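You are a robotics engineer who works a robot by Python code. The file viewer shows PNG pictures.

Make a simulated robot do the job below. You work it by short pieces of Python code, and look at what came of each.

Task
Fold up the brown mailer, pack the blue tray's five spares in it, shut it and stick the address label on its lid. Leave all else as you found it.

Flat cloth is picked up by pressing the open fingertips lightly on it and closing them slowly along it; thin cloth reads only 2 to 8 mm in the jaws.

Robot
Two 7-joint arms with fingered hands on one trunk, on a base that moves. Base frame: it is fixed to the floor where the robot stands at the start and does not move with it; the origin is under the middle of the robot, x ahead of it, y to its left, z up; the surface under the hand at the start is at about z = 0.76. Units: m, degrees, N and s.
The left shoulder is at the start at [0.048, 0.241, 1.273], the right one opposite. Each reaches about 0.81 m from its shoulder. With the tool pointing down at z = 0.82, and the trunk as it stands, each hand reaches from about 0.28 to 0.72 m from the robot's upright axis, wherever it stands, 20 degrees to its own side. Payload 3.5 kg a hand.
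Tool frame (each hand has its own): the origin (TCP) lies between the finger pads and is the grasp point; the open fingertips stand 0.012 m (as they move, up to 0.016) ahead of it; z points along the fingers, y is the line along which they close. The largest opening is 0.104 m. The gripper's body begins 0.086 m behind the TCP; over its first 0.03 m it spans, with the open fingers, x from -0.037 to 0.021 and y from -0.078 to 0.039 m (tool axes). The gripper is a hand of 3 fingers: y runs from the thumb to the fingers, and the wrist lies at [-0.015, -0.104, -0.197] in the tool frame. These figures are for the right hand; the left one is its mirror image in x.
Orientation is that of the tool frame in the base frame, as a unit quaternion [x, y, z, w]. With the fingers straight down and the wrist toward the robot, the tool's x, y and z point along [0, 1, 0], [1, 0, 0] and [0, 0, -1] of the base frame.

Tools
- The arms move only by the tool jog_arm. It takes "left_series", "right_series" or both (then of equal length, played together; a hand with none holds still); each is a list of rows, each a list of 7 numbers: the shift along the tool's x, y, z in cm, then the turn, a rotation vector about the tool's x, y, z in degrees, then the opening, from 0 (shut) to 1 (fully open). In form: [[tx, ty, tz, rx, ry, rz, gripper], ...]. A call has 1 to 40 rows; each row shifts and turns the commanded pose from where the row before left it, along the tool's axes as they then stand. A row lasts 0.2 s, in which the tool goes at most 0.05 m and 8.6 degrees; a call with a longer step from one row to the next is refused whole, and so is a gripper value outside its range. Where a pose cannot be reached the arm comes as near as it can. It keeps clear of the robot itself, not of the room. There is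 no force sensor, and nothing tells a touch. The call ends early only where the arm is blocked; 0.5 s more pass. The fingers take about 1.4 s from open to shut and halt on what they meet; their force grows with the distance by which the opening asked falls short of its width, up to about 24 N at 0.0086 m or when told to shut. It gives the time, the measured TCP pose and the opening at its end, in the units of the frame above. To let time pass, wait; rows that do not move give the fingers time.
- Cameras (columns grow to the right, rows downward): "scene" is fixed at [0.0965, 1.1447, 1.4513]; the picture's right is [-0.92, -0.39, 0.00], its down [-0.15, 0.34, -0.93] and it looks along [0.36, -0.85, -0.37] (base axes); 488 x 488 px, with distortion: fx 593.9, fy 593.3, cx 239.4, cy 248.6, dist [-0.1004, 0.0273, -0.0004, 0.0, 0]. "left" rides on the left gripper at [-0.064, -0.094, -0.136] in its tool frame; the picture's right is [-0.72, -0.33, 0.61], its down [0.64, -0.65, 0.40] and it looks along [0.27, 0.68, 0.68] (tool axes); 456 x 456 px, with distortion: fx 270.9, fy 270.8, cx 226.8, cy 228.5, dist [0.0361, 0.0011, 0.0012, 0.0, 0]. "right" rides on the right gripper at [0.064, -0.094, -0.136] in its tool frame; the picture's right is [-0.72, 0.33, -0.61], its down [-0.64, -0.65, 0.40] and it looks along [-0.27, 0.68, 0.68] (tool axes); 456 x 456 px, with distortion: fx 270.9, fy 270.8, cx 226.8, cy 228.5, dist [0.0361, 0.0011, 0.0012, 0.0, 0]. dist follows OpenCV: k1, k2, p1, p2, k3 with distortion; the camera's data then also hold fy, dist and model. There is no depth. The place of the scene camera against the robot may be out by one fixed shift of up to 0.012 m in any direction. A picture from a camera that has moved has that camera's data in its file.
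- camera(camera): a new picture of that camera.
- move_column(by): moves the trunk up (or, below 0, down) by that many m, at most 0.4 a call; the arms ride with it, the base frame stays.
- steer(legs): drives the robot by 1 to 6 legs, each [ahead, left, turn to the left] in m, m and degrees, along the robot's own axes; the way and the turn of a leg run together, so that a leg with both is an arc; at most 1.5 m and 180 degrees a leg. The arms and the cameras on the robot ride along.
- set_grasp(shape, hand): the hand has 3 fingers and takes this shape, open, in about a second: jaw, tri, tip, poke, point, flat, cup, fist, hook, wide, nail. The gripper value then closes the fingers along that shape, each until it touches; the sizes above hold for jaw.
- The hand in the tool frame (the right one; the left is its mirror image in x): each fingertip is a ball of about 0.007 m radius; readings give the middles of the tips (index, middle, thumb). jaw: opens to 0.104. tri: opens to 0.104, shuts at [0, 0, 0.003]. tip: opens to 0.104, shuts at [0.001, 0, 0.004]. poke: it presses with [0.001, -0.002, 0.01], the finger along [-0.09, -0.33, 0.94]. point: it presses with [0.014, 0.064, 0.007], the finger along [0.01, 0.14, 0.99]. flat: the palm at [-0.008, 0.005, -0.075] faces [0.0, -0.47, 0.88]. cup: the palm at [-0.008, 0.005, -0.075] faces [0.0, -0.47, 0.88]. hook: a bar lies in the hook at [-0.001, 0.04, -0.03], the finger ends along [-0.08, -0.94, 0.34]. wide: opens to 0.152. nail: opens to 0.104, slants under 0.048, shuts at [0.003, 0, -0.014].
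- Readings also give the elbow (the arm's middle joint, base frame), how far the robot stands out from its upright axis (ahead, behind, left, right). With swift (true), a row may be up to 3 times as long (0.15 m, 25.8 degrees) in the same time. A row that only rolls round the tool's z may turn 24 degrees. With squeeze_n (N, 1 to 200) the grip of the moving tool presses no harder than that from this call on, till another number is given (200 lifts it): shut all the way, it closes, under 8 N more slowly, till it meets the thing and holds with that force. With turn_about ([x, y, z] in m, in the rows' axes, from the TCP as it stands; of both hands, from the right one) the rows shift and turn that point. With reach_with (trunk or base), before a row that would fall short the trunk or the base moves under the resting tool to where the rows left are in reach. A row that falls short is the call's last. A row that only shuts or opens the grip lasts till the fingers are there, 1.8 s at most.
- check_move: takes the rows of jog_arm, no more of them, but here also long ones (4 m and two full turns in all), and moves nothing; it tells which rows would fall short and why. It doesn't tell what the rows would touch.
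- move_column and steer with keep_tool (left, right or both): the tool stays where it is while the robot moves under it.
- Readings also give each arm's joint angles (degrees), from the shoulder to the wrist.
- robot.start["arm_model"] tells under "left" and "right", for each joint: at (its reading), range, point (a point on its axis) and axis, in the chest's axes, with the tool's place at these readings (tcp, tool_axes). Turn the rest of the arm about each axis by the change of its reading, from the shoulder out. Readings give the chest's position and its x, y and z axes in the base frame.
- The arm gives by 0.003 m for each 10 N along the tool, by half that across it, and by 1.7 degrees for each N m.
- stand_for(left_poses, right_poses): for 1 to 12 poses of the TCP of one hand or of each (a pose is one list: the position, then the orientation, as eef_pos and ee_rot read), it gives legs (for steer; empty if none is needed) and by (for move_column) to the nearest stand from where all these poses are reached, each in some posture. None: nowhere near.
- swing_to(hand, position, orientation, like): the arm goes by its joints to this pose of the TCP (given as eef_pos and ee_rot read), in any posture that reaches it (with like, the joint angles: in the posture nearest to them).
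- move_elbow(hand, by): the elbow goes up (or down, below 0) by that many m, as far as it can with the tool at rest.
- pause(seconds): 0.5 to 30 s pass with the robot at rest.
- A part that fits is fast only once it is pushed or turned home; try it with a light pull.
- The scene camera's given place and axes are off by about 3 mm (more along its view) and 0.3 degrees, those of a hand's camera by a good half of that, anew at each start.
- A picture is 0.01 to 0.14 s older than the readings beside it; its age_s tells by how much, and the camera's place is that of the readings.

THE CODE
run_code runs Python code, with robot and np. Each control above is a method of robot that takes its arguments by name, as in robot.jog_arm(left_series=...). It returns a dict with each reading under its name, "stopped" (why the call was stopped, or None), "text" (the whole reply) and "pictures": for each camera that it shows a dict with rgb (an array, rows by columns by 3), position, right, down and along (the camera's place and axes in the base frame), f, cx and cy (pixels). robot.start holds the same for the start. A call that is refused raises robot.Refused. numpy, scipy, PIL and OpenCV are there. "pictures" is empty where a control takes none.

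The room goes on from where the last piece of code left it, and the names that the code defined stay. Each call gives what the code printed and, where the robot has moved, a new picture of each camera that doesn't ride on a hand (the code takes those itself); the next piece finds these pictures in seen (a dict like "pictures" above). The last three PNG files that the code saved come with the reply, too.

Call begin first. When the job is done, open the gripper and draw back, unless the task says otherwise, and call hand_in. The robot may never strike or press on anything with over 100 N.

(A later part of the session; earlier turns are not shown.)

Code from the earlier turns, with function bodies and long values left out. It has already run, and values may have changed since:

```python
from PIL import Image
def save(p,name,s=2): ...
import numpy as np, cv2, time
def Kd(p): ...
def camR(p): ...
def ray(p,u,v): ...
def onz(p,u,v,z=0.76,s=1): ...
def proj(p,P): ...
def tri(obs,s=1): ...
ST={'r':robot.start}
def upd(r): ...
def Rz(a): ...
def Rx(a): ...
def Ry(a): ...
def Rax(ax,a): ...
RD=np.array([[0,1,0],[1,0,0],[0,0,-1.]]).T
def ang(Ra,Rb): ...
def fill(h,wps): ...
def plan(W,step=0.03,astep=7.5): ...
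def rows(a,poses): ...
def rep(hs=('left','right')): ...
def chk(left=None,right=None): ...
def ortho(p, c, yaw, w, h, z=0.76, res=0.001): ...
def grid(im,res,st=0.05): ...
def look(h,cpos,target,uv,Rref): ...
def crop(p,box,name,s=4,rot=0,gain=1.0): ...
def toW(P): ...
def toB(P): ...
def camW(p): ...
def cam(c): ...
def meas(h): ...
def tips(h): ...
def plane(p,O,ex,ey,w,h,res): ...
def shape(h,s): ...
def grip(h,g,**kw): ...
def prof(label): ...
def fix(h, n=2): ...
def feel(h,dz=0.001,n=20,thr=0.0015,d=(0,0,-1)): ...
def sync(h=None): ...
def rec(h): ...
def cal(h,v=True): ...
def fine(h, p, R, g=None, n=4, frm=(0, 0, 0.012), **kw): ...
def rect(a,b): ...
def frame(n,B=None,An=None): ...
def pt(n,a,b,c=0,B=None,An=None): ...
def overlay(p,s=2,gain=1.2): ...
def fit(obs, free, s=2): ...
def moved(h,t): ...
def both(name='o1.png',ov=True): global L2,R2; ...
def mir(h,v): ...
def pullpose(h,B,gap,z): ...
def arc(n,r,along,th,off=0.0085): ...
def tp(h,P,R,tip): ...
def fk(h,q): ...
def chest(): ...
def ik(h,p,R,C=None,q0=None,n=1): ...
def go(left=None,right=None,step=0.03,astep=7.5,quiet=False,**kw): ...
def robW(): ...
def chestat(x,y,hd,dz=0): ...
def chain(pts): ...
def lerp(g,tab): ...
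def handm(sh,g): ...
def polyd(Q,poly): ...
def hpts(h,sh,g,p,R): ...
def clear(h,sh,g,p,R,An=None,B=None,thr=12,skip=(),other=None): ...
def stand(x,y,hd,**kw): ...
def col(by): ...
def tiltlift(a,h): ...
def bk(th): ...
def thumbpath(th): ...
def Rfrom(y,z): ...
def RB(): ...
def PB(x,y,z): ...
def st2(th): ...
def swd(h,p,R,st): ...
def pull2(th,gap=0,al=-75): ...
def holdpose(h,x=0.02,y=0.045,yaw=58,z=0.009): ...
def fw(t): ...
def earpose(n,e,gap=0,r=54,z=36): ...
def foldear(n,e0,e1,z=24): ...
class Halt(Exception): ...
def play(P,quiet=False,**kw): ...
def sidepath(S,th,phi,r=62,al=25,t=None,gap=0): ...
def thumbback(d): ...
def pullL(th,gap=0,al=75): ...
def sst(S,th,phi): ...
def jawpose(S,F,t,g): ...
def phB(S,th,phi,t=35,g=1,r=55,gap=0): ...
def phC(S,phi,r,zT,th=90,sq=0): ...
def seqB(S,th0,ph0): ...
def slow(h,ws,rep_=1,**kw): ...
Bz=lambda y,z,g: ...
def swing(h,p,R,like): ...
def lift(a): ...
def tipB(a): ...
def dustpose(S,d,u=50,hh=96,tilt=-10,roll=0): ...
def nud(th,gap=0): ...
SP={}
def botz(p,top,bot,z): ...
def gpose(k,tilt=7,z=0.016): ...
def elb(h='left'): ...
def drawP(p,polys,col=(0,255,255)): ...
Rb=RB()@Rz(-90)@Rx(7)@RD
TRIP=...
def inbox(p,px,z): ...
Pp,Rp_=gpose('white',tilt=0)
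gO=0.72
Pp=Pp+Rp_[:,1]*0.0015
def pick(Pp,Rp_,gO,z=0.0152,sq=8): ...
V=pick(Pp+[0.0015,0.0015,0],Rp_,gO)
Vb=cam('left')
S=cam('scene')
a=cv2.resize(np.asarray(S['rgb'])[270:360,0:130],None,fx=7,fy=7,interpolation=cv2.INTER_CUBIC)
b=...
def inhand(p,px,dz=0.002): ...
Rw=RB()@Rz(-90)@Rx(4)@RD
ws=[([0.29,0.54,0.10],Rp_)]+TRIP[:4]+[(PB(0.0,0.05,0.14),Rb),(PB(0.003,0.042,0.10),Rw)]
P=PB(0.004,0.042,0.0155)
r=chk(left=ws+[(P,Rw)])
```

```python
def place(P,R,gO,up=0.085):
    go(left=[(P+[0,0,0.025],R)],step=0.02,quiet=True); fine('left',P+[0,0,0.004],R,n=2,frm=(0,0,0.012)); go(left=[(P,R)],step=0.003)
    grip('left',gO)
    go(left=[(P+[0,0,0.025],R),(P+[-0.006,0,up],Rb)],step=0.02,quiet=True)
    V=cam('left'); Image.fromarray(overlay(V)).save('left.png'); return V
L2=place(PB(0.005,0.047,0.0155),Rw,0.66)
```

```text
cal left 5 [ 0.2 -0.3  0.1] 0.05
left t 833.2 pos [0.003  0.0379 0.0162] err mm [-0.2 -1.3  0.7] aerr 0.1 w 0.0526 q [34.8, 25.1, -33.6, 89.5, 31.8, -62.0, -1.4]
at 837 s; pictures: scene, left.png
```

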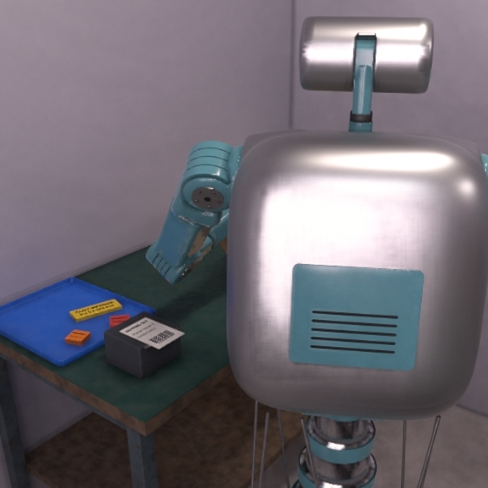

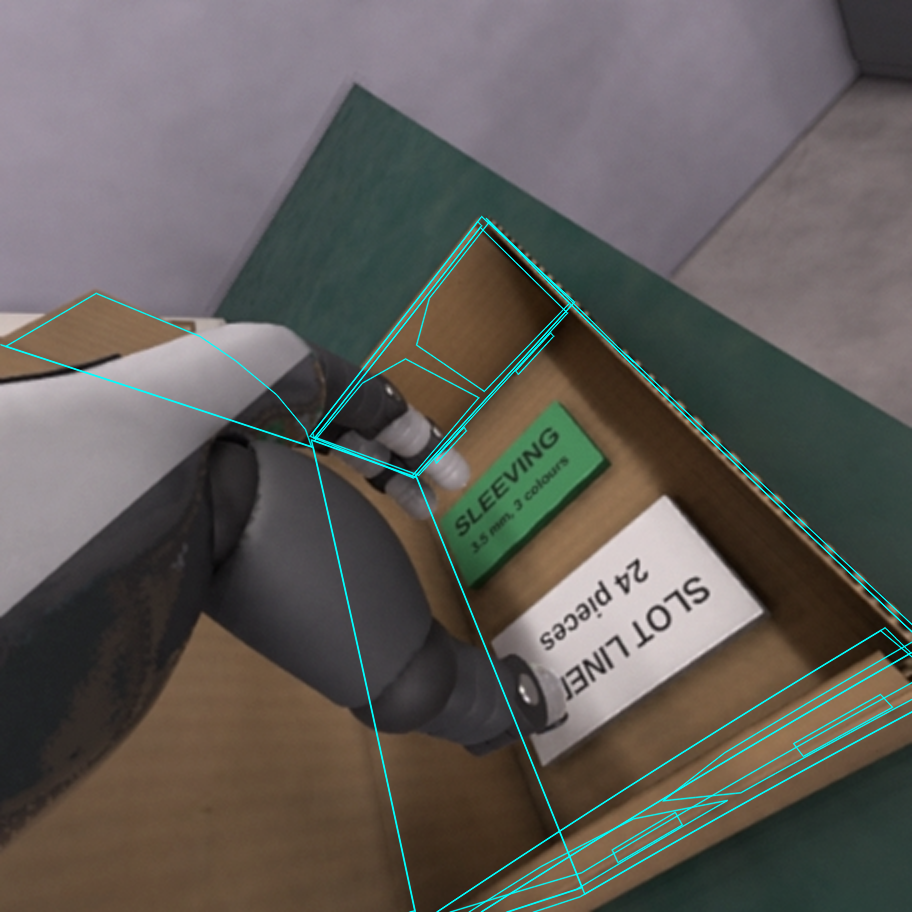

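```python
print(inbox(L2,[(665,494),(765,610),(543,764),(493,642)],0.0115)); print(inbox(L2,[(557,401),(608,459),(471,583)],0.0115))
Pp,Rp_=gpose('yellow',tilt=0); gO=0.6
ws=[(PB(-0.005,0.05,0.14),Rb)]+TRIP[::-1][1:]+[([0.23,0.41,0.11],Rz(-45)@RD,gO),(Pp+[0,0,0.06],Rp_,gO)]
r=chk(left=ws+[(Pp,Rp_,gO)])
if 'every row' in r['text']:
    go(left=ws,step=0.035); print(elb())
    upd(robot.pause(seconds=0.6)); V=cam('left'); Image.fromarray(drawP(V,[SP[k]['P'] for k in ('yellow','red','orange')])).save('v.png'); print(tips('left'))
```

```text
[[-47.7  20.3  11.5]
 [-47.9  78.2  11.5]
 [ 63.1  77.9  11.5]
 [ 62.6  21.   11.5]]
[[-36.1 -62.3  11.5]
 [-38.1 -12.4  11.5]
 [ 61.  -13.6  11.5]]
every row is in reach
left fingertips at the last pose, as now bent (base frame): [[0.954, 0.067, 0.772], [0.963, 0.082, 0.772], [0.887, 0.116, 0.773]]
left t 842.0 pos [0.2681 0.43   0.0767] err mm [-2.5 -0.7  0.7] aerr 0.2 w 0.0617 q [-21.4, 41.1, 38.7, 111.8, 30.5, -71.7, 33.8]
[-0.016  0.673  0.228]
[[0.3031 0.413  0.0725]
 [0.308  0.4292 0.0719]
 [0.2311 0.4417 0.0742]]
at 843 s; pictures: scene, v.png
```

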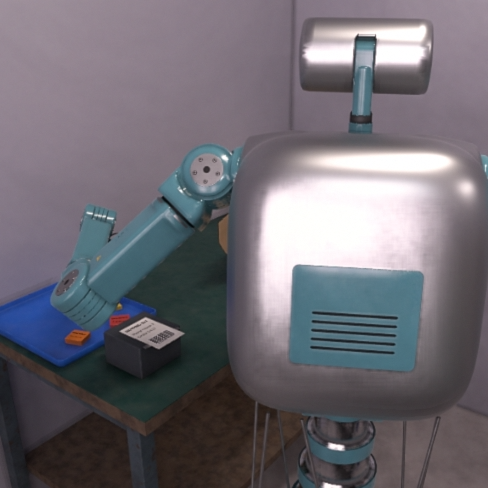

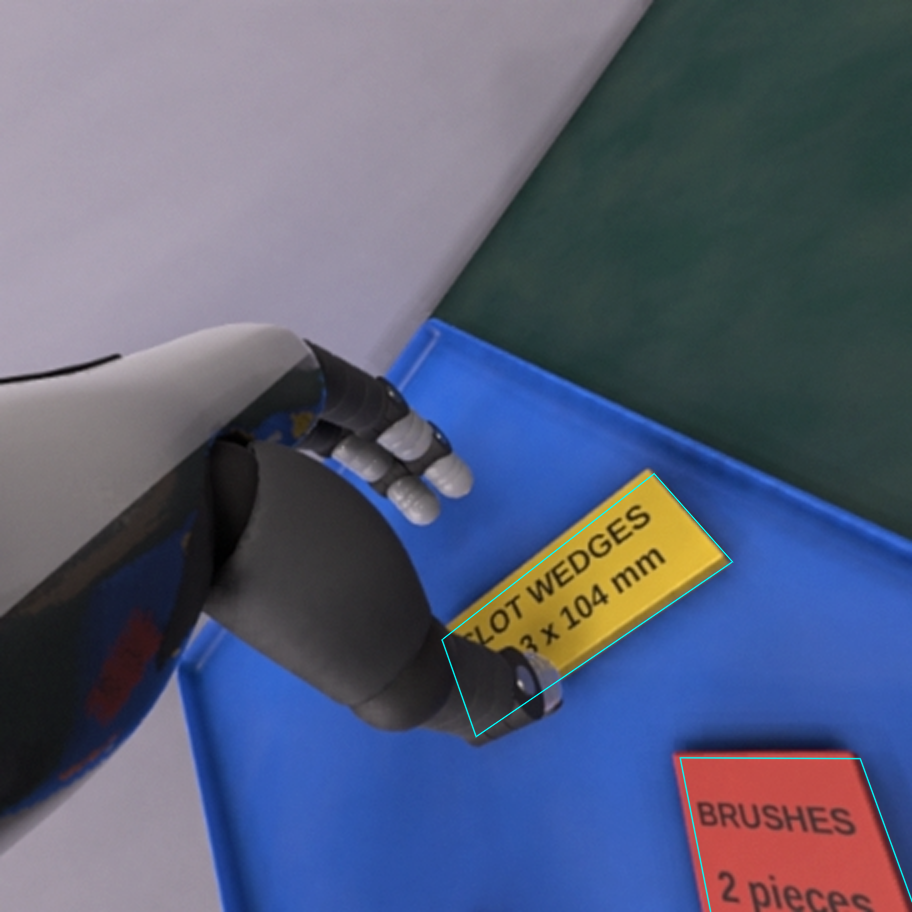

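```python
go(left=[(Pp+[0.002,0,0.03],Rp_,gO)]); print(elb())
V=pick(Pp+[0.002,0.0,0],Rp_,gO); print(elb())
```

```text
left t 843.4 pos [0.2727 0.4314 0.0466] err mm [0.1 0.6 0.6] aerr 0.4 w 0.0617 q [-20.1, 39.5, 35.4, 107.2, 28.3, -66.6, 32.9]
[-0.022  0.67   0.222]
cal left 8 [ 0.1  0.1 -0. ] 0.13
down [0.2739 0.4296 0.0164] [0.0129 0.0123 0.0142]
0.0424 [[-0.0067, 0.0267, 0.0038], [0.0108, 0.0285, 0.0039], [0.0005, -0.0319, 0.0029]]
0.0405 [[-0.0056, 0.0258, 0.004], [0.0113, 0.027, 0.0027], [0.0004, -0.029, 0.0031]]
[-0.022  0.667  0.221]
at 853 s; pictures: scene, v.png
```

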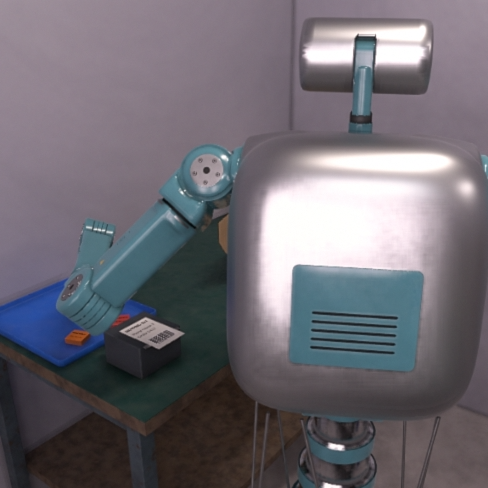

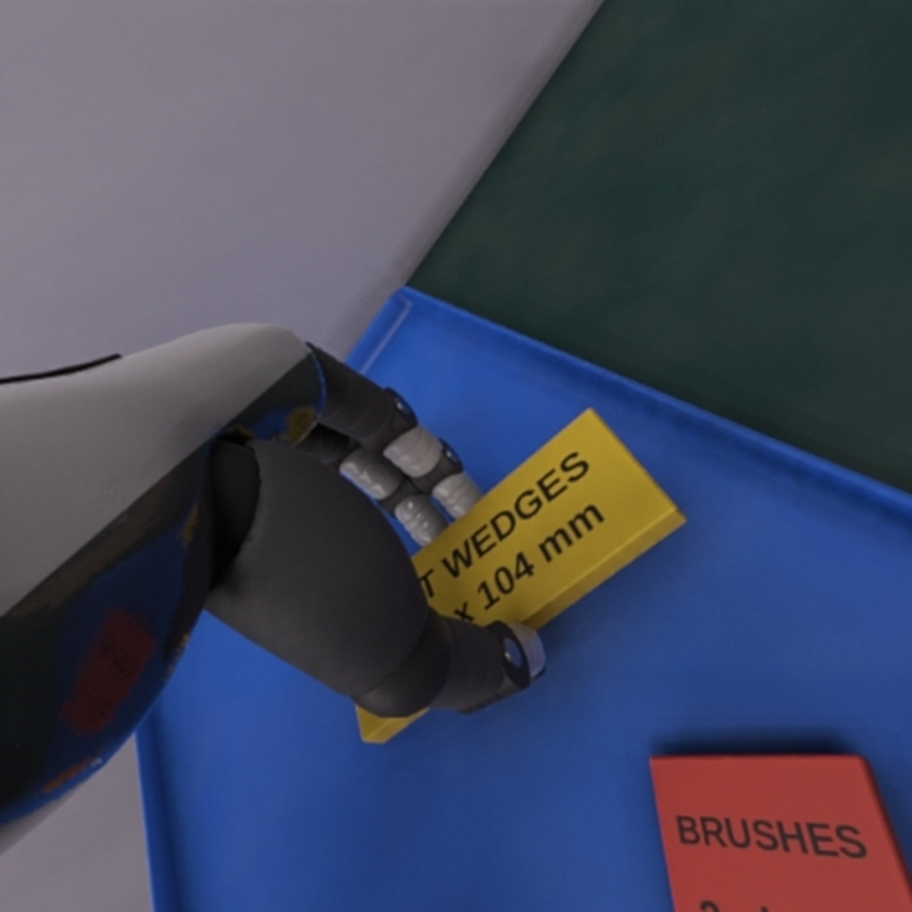

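```python
print(inhand(V,[(589,406),(675,510),(362,727)],0.0))
ws=[([0.25,0.42,0.10],Rz(-35)@RD)]+TRIP+[(PB(-0.002,-0.036,0.12),Rb),(PB(0.002,-0.037,0.07),Rw)]
r=chk(left=ws+[(PB(0.005,-0.037,0.0228),Rw)])
if 'every row' in r['text']:
    go(left=ws,step=0.03); print(ST['r']['left_fingertips'],elb())
    L2=cam('left'); Image.fromarray(overlay(L2)).save('left.png')
```

```text
[[-60.1  19.5  -0.1]
 [-59.6 -25.5  -0. ]
 [ 58.4 -20.8   0.1]]
every row is in reach
left fingertips at the last pose, as now bent (base frame): [[0.532, -0.326, 0.778], [0.548, -0.332, 0.781], [0.553, -0.275, 0.78]]
left t 859.3 pos [-0.0012 -0.0467  0.0723] err mm [ 2.6 -2.1  2.3] aerr 0.1 w 0.0407 q [52.7, 16.8, -39.5, 73.7, 34.7, -64.7, -0.7]
[[-0.0056, 0.0258, 0.004], [0.0114, 0.027, 0.0037], [-0.0011, -0.0294, 0.0035]] [0.002 0.337 0.235]
at 859 s; pictures: scene, left.png
```

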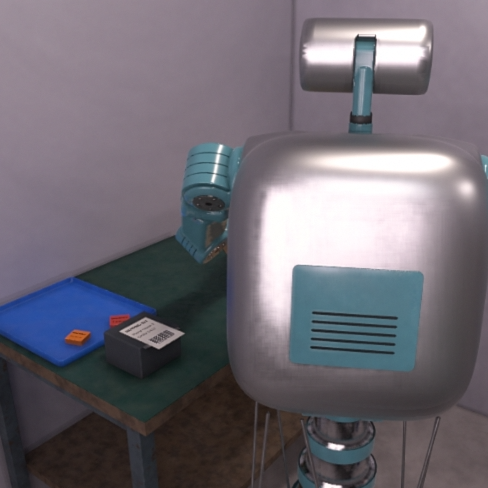

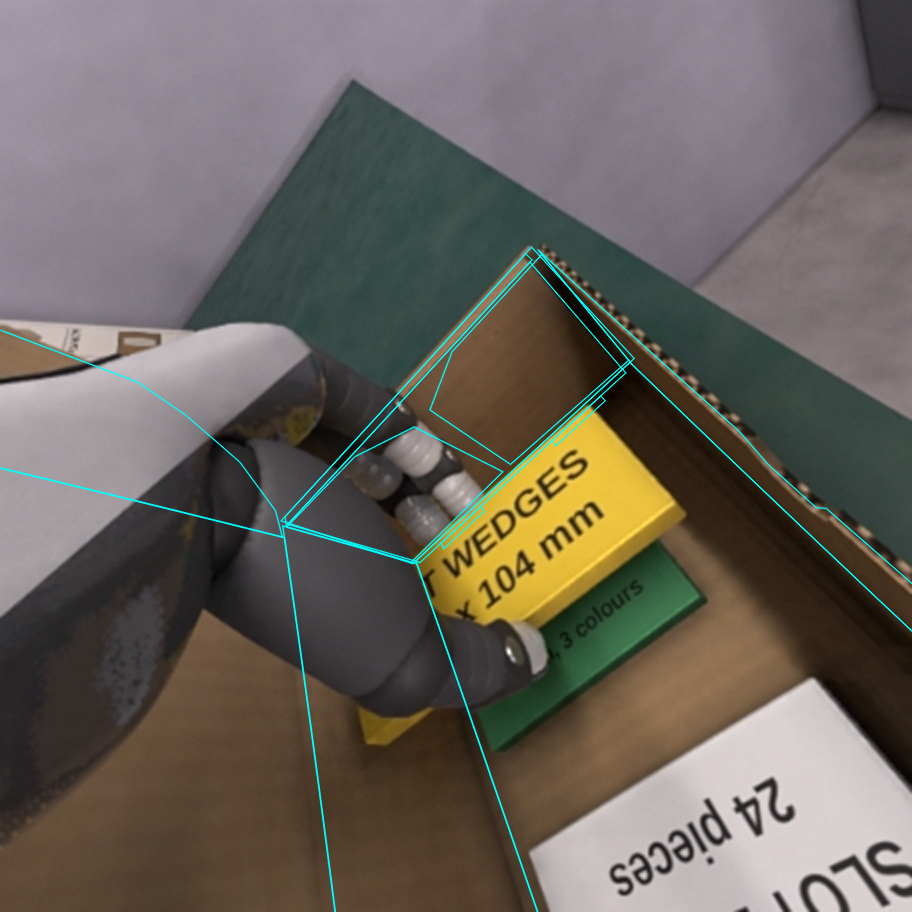

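```python
Rw2=RB()@Rz(-92)@Rx(2.5)@RD
L2=place(PB(0.005,-0.038,0.0232),Rw2,0.53,up=0.08)
```

```text
cal left 10 [ 0.7 -0.2  0.7] 0.06
left t 863.9 pos [-0.0008 -0.0443  0.0234] err mm [0.1 1.4 0.2] aerr 0.4 w 0.0402 q [50.6, 15.3, -39.6, 65.3, 37.6, -56.4, -7.3]
at 866 s; pictures: scene, left.png
```

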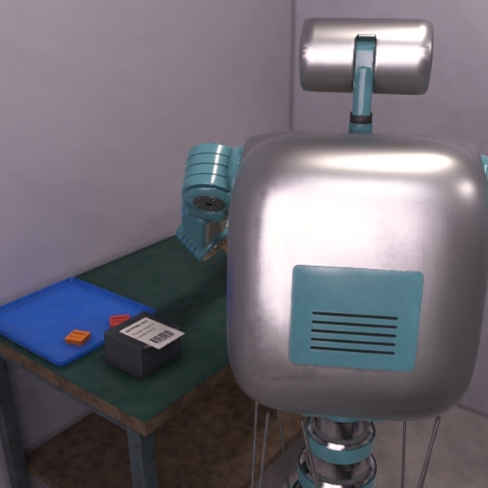

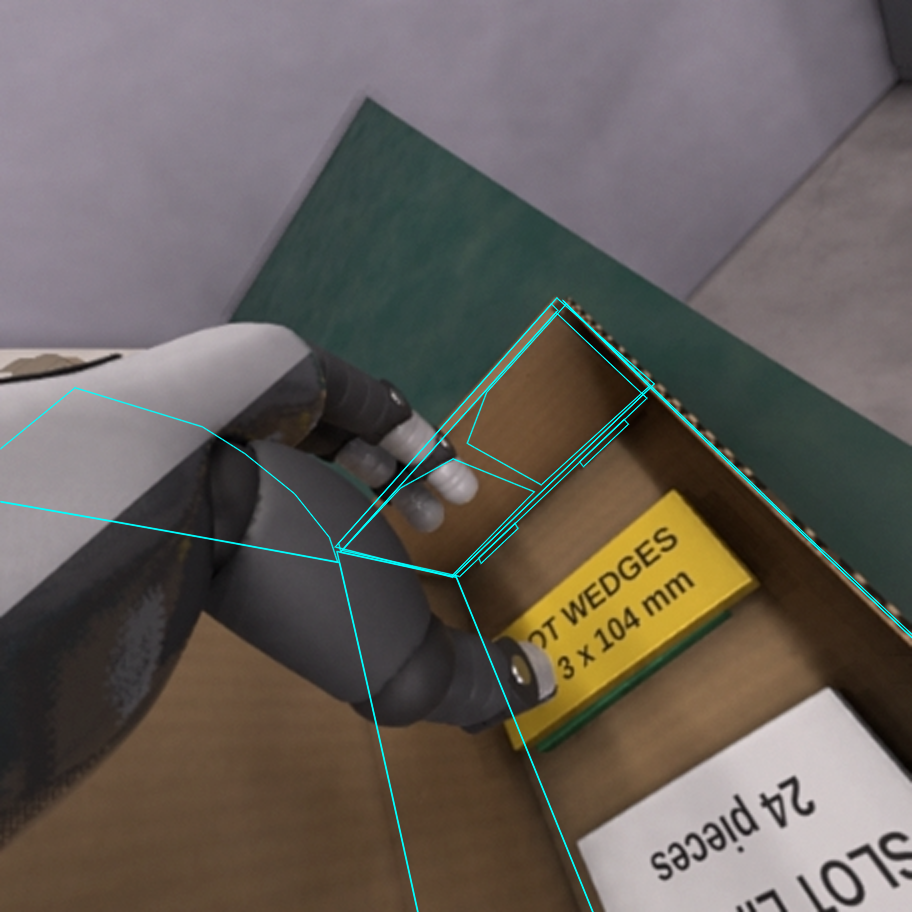

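```python
Pp,Rp_=gpose('red',tilt=0); gO=0.56
Pp=Pp+[0.0015,0,0]+Rp_[:,0]*0.002+Rp_[:,1]*0.002
ws=[(PB(-0.005,-0.02,0.14),Rb)]+TRIP[::-1][1:]+[([0.19,0.41,0.11],Rz(-55)@RD,gO),(Pp+[0,0,0.07],Rp_,gO),(Pp+[0,0,0.022],Rp_,gO)]
r=chk(left=ws+[(Pp,Rp_,gO)])
if 'every row' in r['text']:
    go(left=ws[:-1],step=0.035); print(elb()); go(left=ws[-1:],step=0.015); print(elb())
    upd(robot.pause(seconds=0.6)); V=cam('left'); Image.fromarray(drawP(V,[SP[k]['P'] for k in ('red','orange')])).save('v.png'); print(tips('left'))
```

```text
every row is in reach
left fingertips at the last pose, as now bent (base frame): [[0.85, 0.092, 0.771], [0.864, 0.102, 0.771], [0.816, 0.154, 0.772]]
left t 871.6 pos [0.1791 0.4382 0.085 ] err mm [-0.7 -1.  -1. ] aerr 0.3 w 0.0574 q [-42.1, 37.1, 47.1, 126.0, 47.6, -59.9, 14.4]
[-0.068  0.735  0.27 ]
left t 872.9 pos [0.1792 0.4395 0.0374] err mm [-0.6  0.3 -0.6] aerr 0.3 w 0.0574 q [-39.7, 34.8, 39.7, 120.0, 43.2, -53.3, 11.7]
[-0.075  0.729  0.252]
[[0.2015 0.41   0.0331]
 [0.2131 0.4233 0.0335]
 [0.1512 0.4651 0.0347]]
at 873 s; pictures: scene, v.png
```

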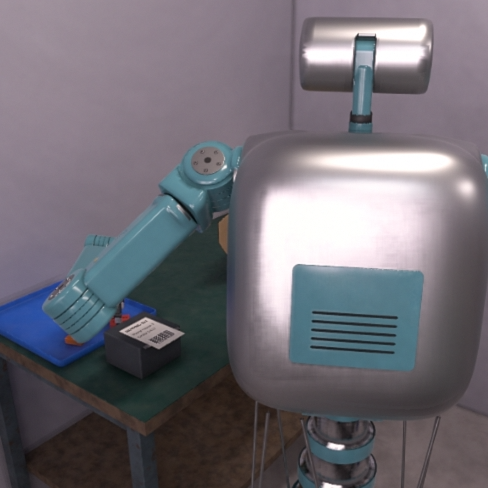

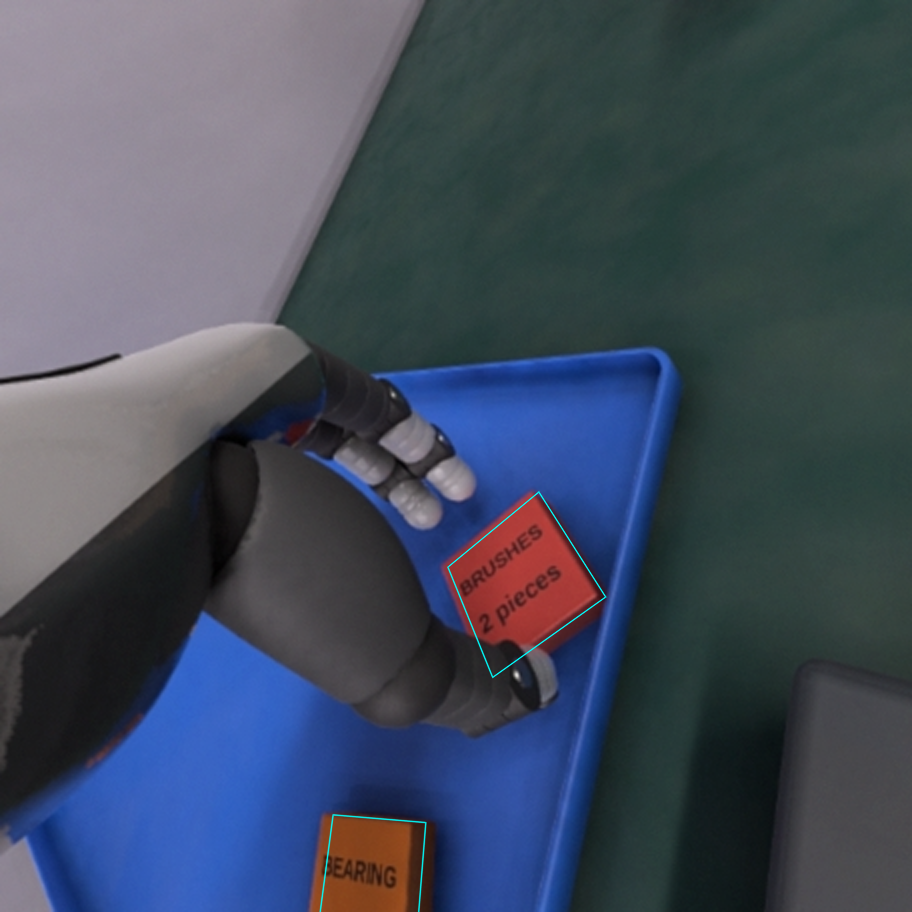

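```python
print([np.round(onz(V,u,v,0.017,2),4) for u,v in [(622,540),(568,745),(534,491),(442,566),(597,594)]])
Pq=Pp+Rp_[:,0]*0.002+Rp_[:,1]*0.0005
V=pick(Pq,Rp_,gO,z=0.0172); print(elb())
```

```text
[array([0.1418, 0.4198, 0.017 ]), array([0.1439, 0.4799, 0.017 ]), array([0.1786, 0.4069, 0.017 ]), array([0.2106, 0.4409, 0.017 ]), array([0.1457, 0.4376, 0.017 ])]
cal left 12 [ 0.3 -0.  -0.2] 0.06
down [0.1821 0.4403 0.018 ] [0.0138 0.0141 0.0154]
0.0414 [[-0.0058, 0.0272, 0.0038], [0.0113, 0.0277, 0.0033], [-0.0006, -0.0287, 0.0021]]
0.0414 [[-0.0058, 0.0272, 0.0038], [0.0113, 0.0277, 0.0033], [-0.0006, -0.0287, 0.0021]]
[-0.074  0.731  0.256]
at 883 s; pictures: scene, v.png
```

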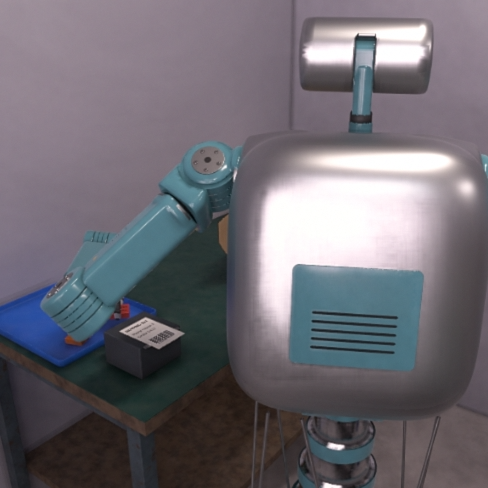

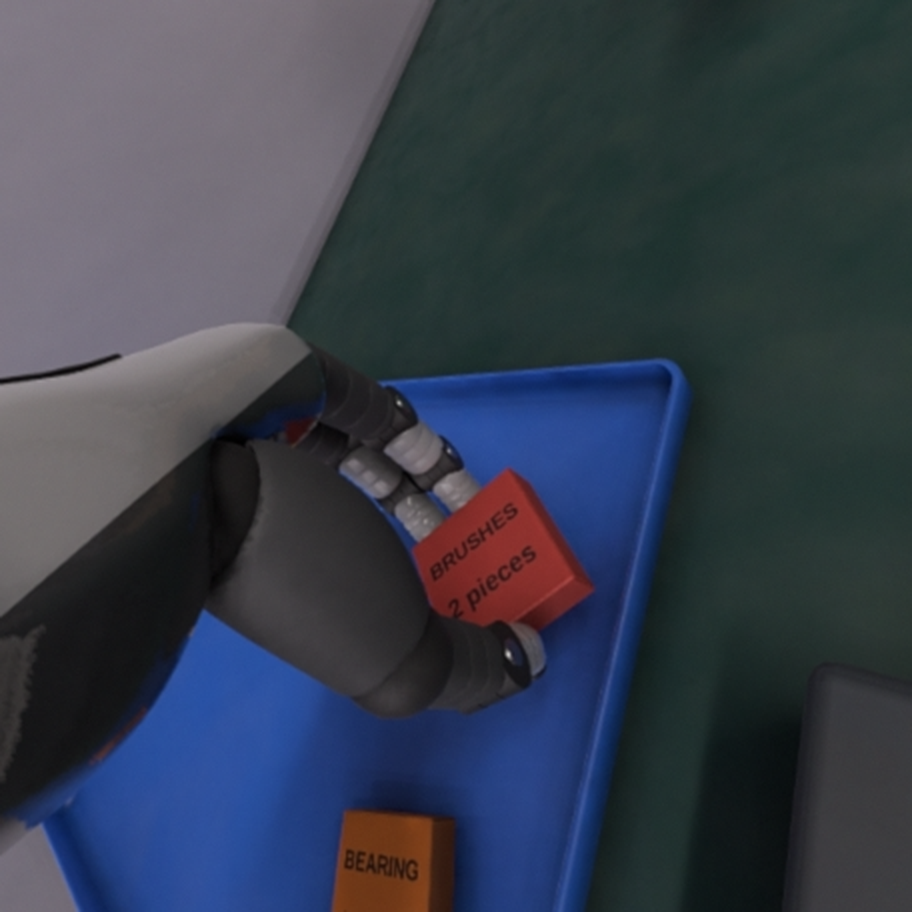

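```python
Rr=RB()@Rz(-90)@Rx(8)@RD
ws=[([0.19,0.42,0.115],Rz(-50)@RD)]+TRIP[:4]+[(PB(0.0,0.05,0.14),Rb),(PB(0.018,0.047,0.08),Rr)]
P=PB(0.028,0.048,0.0255)
print(clear('left','jaw',0.55,P,Rr,thr=25))
r=chk(left=ws+[(P,Rr)])
if 'every row' in r['text']:
    go(left=ws,step=0.03); print(ST['r']['left_fingertips'],elb())
    V=cam('left'); Image.fromarray(overlay(V)).save('v.png')
    L2=place(P,Rr,0.55,up=0.08)
```

```text
index/base:11 index/table:13 thumb/base:13 thumb/inL:13 middle/base:14 thumb/strL:14 thumb/table:15 middle/table:16 thumb/earBL:17 thumb/outL:19 wrist/dustL:23
every row is in reach
left fingertips at the last pose, as now bent (base frame): [[0.578, -0.252, 0.779], [0.593, -0.258, 0.782], [0.599, -0.2, 0.781]]
left t 889.1 pos [0.0154 0.0397 0.0779] err mm [-0.9  1.1 -2.1] aerr 0.3 w 0.0417 q [42.2, 31.5, -39.4, 97.8, 33.7, -68.9, 6.2]
[[-0.0058, 0.0272, 0.0038], [0.0114, 0.0262, 0.0033], [-0.0006, -0.0287, 0.0021]] [0.038 0.418 0.223]
cal left 12 [-0.  -0.  -0.4] 0.04
left t 893.4 pos [0.0244 0.0379 0.0245] err mm [-1.9 -1.1 -1. ] aerr 0.1 w 0.0415 q [39.4, 30.1, -40.6, 89.9, 32.1, -60.3, 3.0]
at 896 s; pictures: scene, v.png, left.png
```

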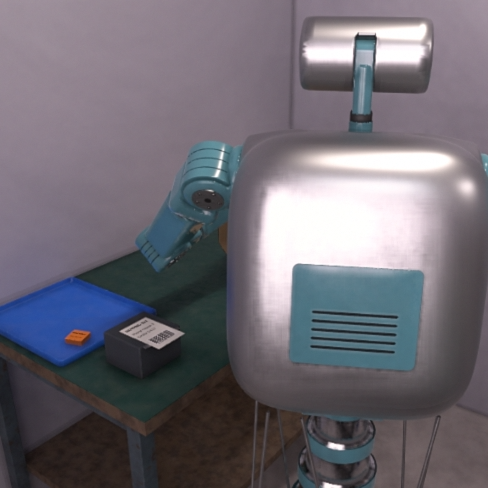

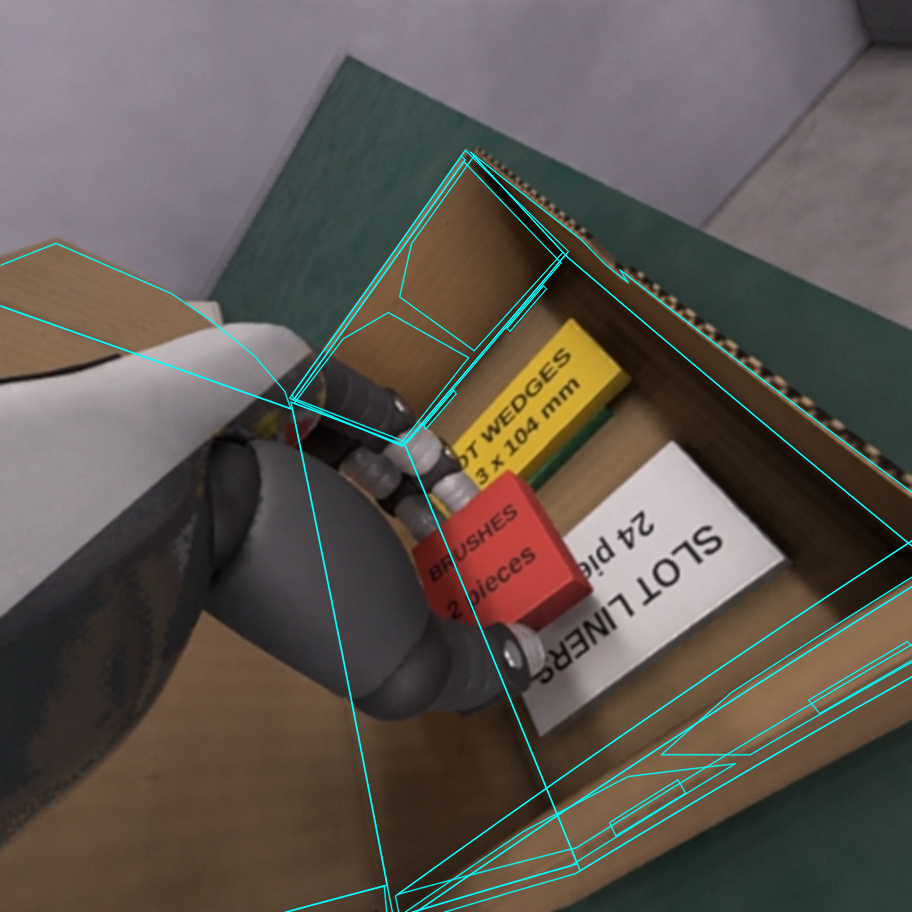

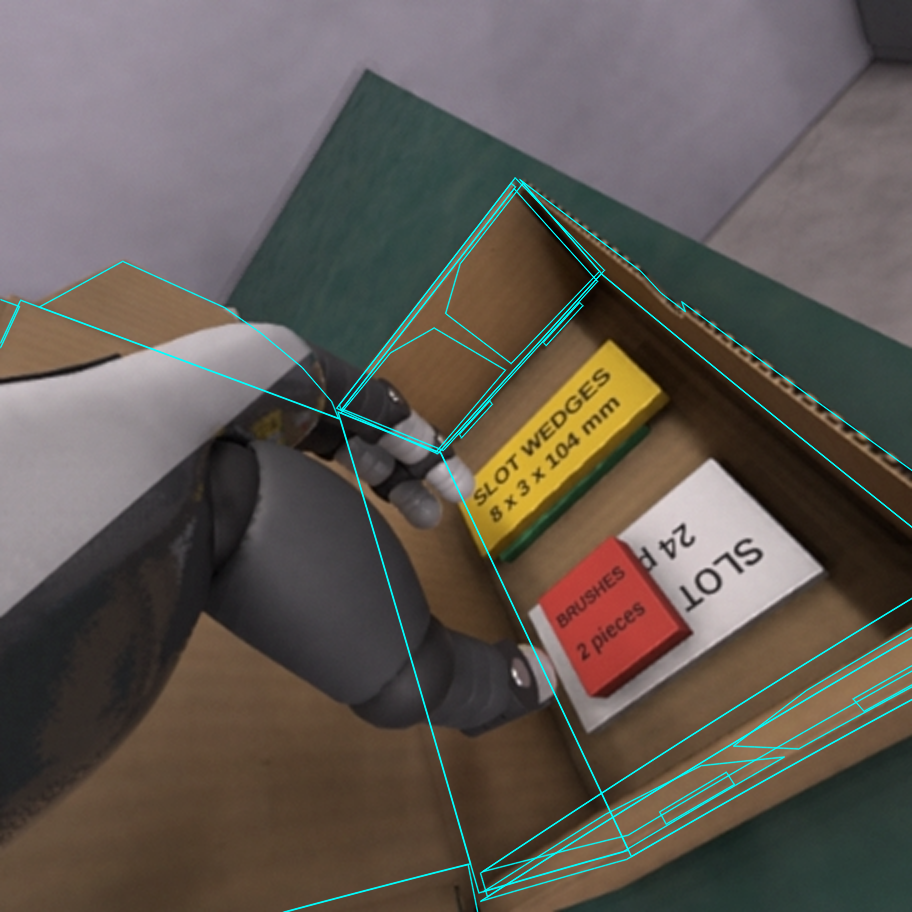

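```python
print(inbox(L2,[(612,535),(675,630),(592,694),(540,598)],0.024))
Pp,Rp_=gpose('orange',tilt=0); gO=0.58
Pp=Pp+[0.0025,0.001,0]
ws=[(PB(-0.002,0.05,0.14),Rb)]+TRIP[::-1][1:]+[([0.21,0.47,0.11],Rp_,gO),(Pp+[0,0,0.07],Rp_,gO),(Pp+[0,0,0.025],Rp_,gO)]
r=chk(left=ws+[(Pp,Rp_,gO)])
if 'every row' in r['text']:
    go(left=ws[:-1],step=0.035); print(elb()); go(left=ws[-1:],step=0.015); print(elb())
    upd(robot.pause(seconds=0.6)); V=cam('left'); Image.fromarray(drawP(V,[SP[k]['P'] for k in ('orange',)])).save('v.png'); print(tips('left'))
```

```text
[[ 2.2 26.6 24. ]
 [ 3.4 72.1 24. ]
 [46.3 73.  24. ]
 [47.1 27.1 24. ]]
every row is in reach
left fingertips at the last pose, as now bent (base frame): [[0.88, 0.188, 0.772], [0.897, 0.188, 0.772], [0.879, 0.259, 0.773]]
left t 900.8 pos [0.1994 0.5474 0.0842] err mm [-1.6  0.7 -1.8] aerr 0.3 w 0.0594 q [-47.4, 34.5, 63.6, 103.9, 88.9, -66.2, -49.2]
[-0.083  0.753  0.285]
left t 901.9 pos [0.2007 0.5488 0.0399] err mm [-0.3  2.1 -1.1] aerr 0.4 w 0.0594 q [-43.5, 33.5, 57.1, 98.5, 86.9, -62.4, -54.1]
[-0.086  0.741  0.267]
[[0.2075 0.5118 0.0362]
 [0.2238 0.5176 0.0359]
 [0.1877 0.5843 0.0377]]
at 903 s; pictures: scene, v.png
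```

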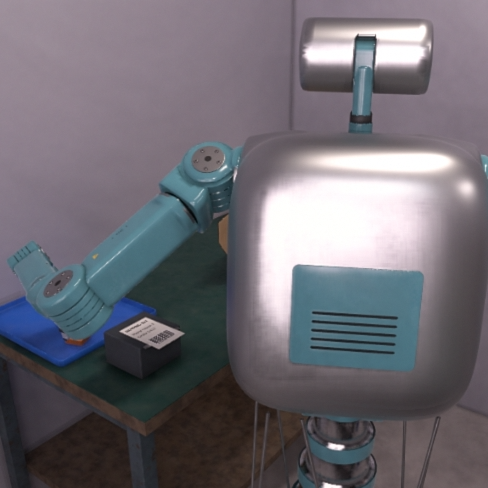

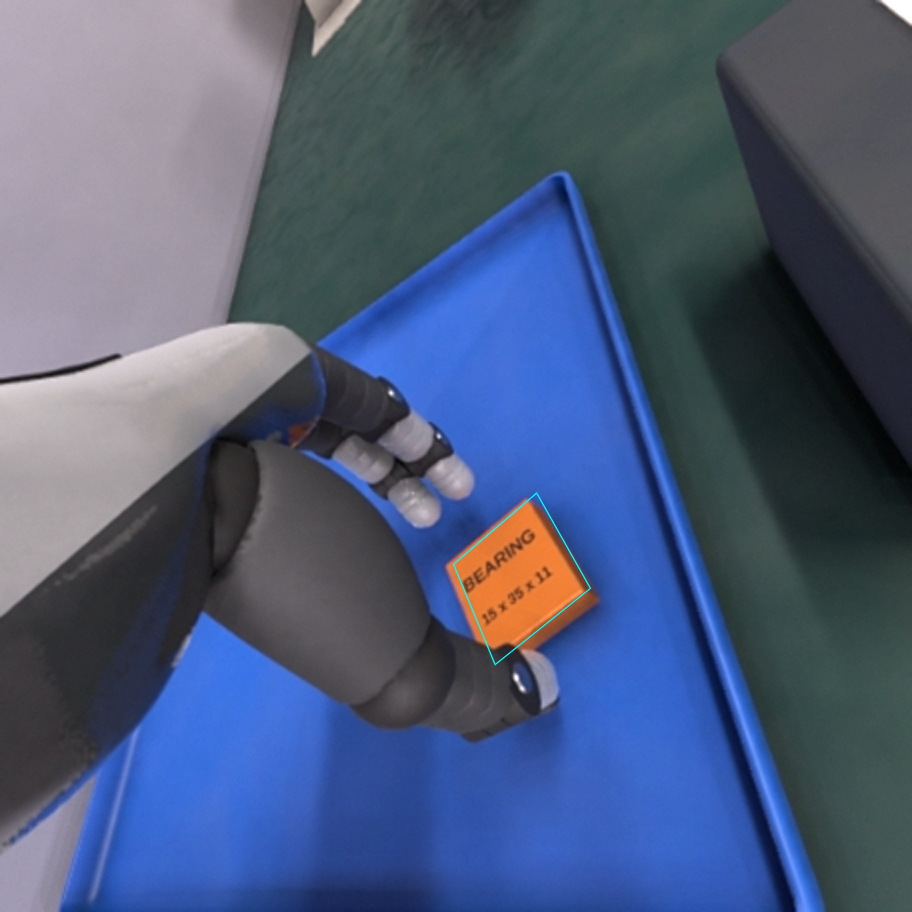

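```python
V=pick(Pp,Rp_,gO,z=0.0165)
Ro=RB()@Rz(-90)@Rx(2)@RD
ws=[([0.205,0.50,0.11],Rp_)]+TRIP[:4]+[(PB(-0.01,0.05,0.14),Rb),(PB(-0.024,0.047,0.07),Ro)]
P=PB(-0.0235,0.048,0.0235)
r=chk(left=ws+[(P,Ro)])
if 'every row' in r['text'] and ST['r']['left_width']>0.034:
    go(left=ws,step=0.03); print(ST['r']['left_fingertips'],elb())
    L2=cam('left'); Image.fromarray(overlay(L2)).save('left.png')
```

```text
cal left 12 [0.1 0.1 0.2] 0.07
down [0.2012 0.5463 0.0154] [0.0117 0.0114 0.0129]
0.0362 [[-0.0062, 0.0241, 0.0038], [0.0108, 0.025, 0.0037], [0.0003, -0.0279, 0.0034]]
0.036 [[-0.0062, 0.0241, 0.0038], [0.0108, 0.025, 0.0037], [0.0003, -0.0279, 0.0034]]
every row is in reach
left fingertips at the last pose, as now bent (base frame): [[0.529, -0.235, 0.778], [0.545, -0.24, 0.779], [0.55, -0.187, 0.78]]
left t 917.9 pos [-0.0238  0.0392  0.0679] err mm [ 1.9 -1.4 -2.1] aerr 0.3 w 0.0368 q [39.0, 27.5, -36.7, 99.0, 34.2, -70.5, 6.9]
[[-0.0062, 0.0241, 0.0038], [0.0108, 0.025, 0.0037], [0.0003, -0.0279, 0.0034]] [0.019 0.417 0.205]
at 918 s; pictures: scene, v.png, left.png
```

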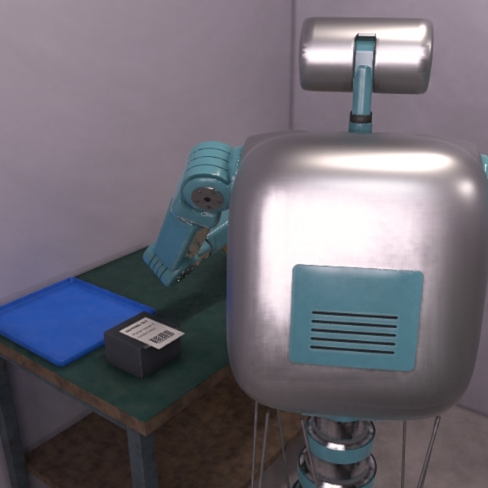

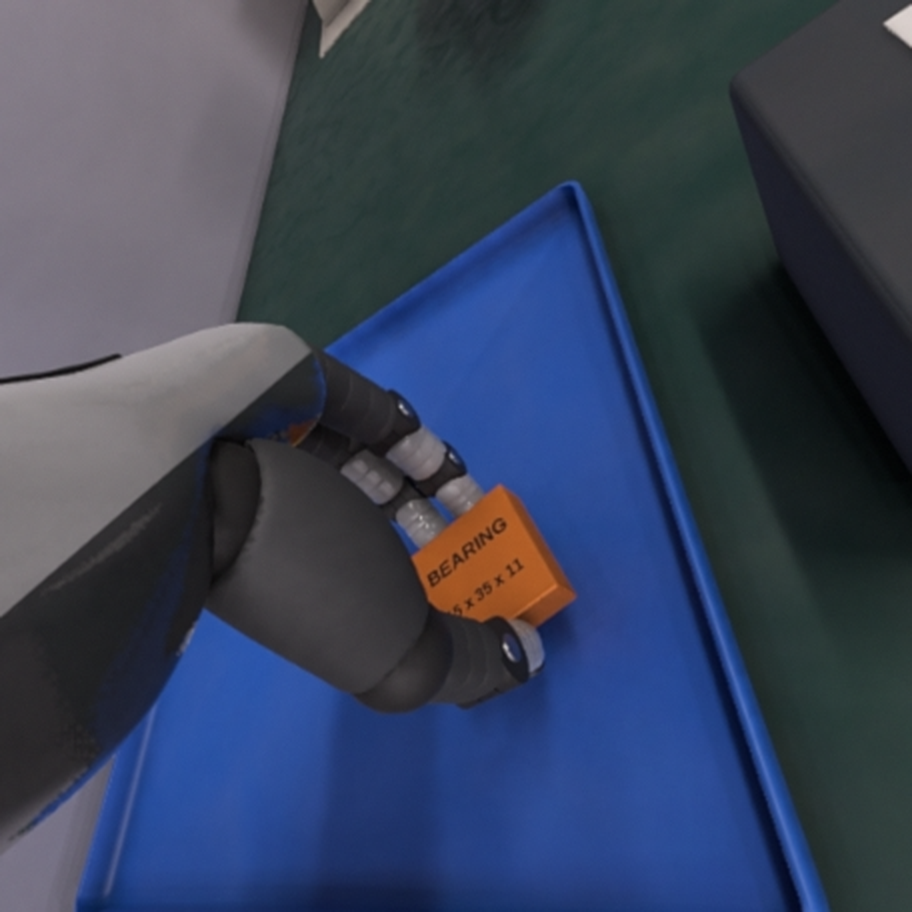

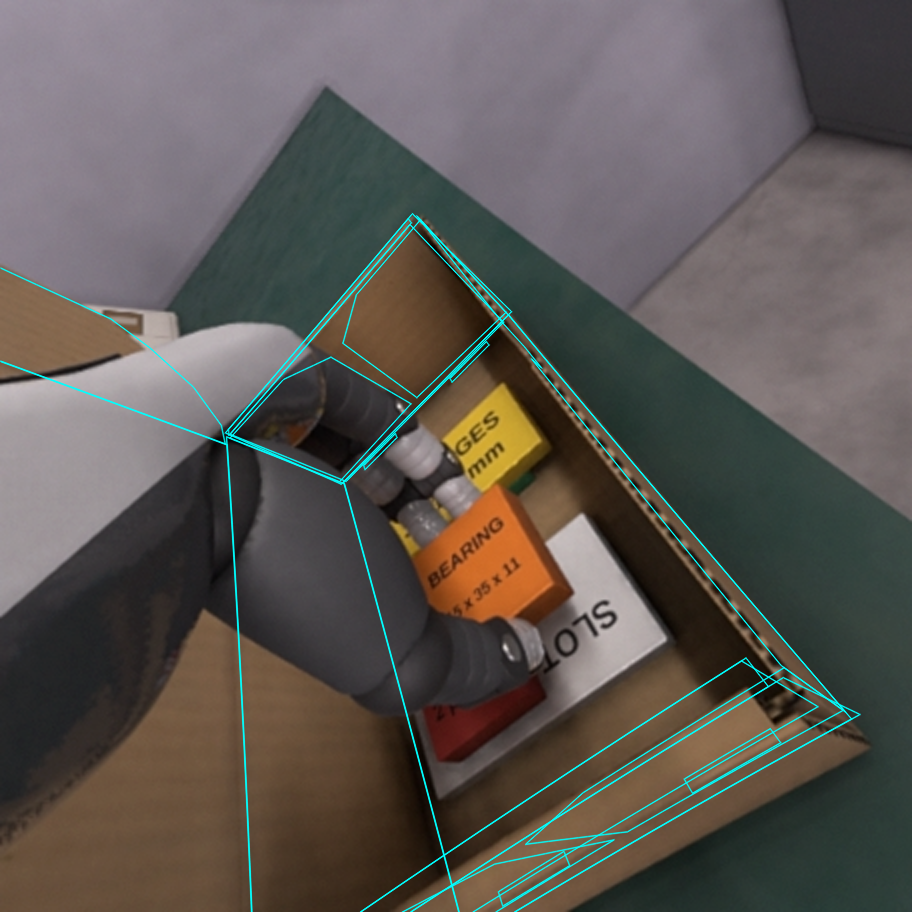

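```python
L2=place(PB(-0.0245,0.048,0.0232),Ro,0.5,up=0.1)
```

```text
cal left 12 [ 0.4  0.1 -0.1] 0.05
left t 922.3 pos [-0.0254  0.0414  0.0248] err mm [ 0.8 -0.3  1.6] aerr 0.4 w 0.0377 q [35.8, 26.3, -38.0, 93.8, 31.9, -63.4, 5.1]
at 925 s; pictures: scene, left.png
```

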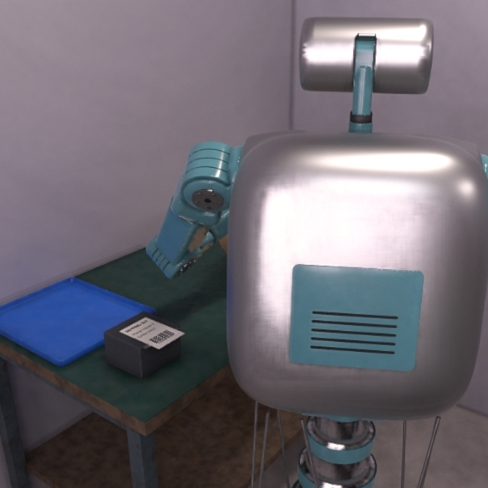

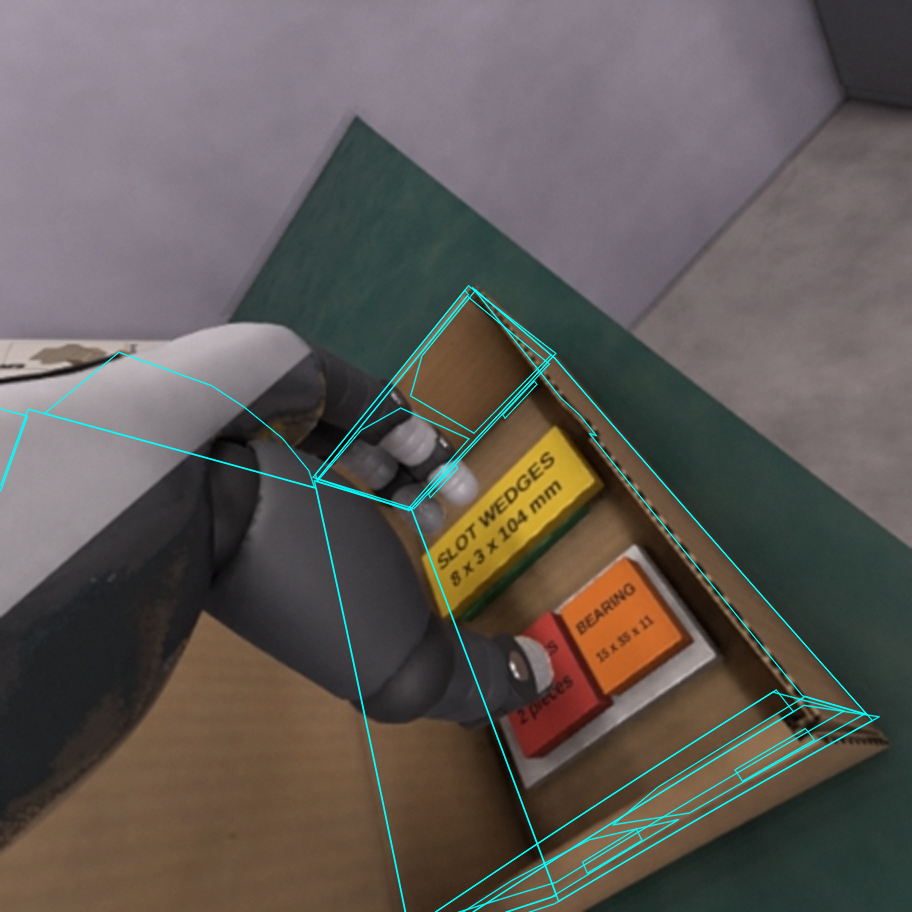

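```python
ws=[(PB(-0.02,0.06,0.14),Rb)]+TRIP[::-1][1:]+[([0.16,0.48,0.15],Rz(-25)@RD,0.5)]
r=chk(left=ws)
go(left=ws,step=0.035)
stand(-0.413,0.447,0,keep_tool='left'); rep()
stand(-0.43,0.2,0,keep_tool='left')
go(left=[([0.0,0.52,0.17],Rz(-25)@RD,0.5)])
stand(-0.44,-0.005,0); rep(); both()
```

```text
every row is in reach
left fingertips at the last pose, as now bent (base frame): [[0.848, 0.142, 0.906], [0.858, 0.155, 0.906], [0.799, 0.189, 0.907]]
left t 930.3 pos [0.1599 0.4796 0.15  ] err mm [-0.1 -0.4  0. ] aerr 0.4 w 0.052 q [-42.4, 29.8, 60.5, 140.2, 43.9, -78.5, 29.1]
stand (array([-0.4085,  0.4473]), -44.5) None [('cut short', 'leg 1')]
left t 933.3 pos [0.1588 0.4834 0.1498] err mm [0. 0. 0.] aerr 0.0 w 0.052 q [-19.2, 55.9, 26.4, 135.2, 38.6, -80.9, 44.3]
right t 933.3 pos [-0.3995 -0.0586  0.1725] err mm [0. 0. 0.] aerr 0.0 w 0.02 q [77.1, 101.4, -86.1, 135.6, 71.0, -39.3, 16.1]
stand (array([-0.4318,  0.1914]), -0.5) None []
left t 946.9 pos [0.0016 0.5181 0.1698] err mm [ 1.6 -1.9 -0.2] aerr 0.4 w 0.052 q [10.9, 70.3, -4.8, 126.5, 65.2, -63.9, 12.6]
stand (array([-0.4436, -0.0042]), 0.09999999999999964) None []
left t 948.8 pos [-0.0095  0.3201  0.1708] err mm [0. 0. 0.] aerr 0.0 w 0.052 q [11.2, 70.2, -5.0, 126.3, 65.3, -64.0, 12.5]
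right t 948.8 pos [-0.0794 -0.355   0.1719] err mm [0. 0. 0.] aerr 0.0 w 0.02 q [77.2, 101.5, -86.0, 135.7, 71.1, -39.4, 16.0]
at 949 s; pictures: scene, left.png, right.png
```

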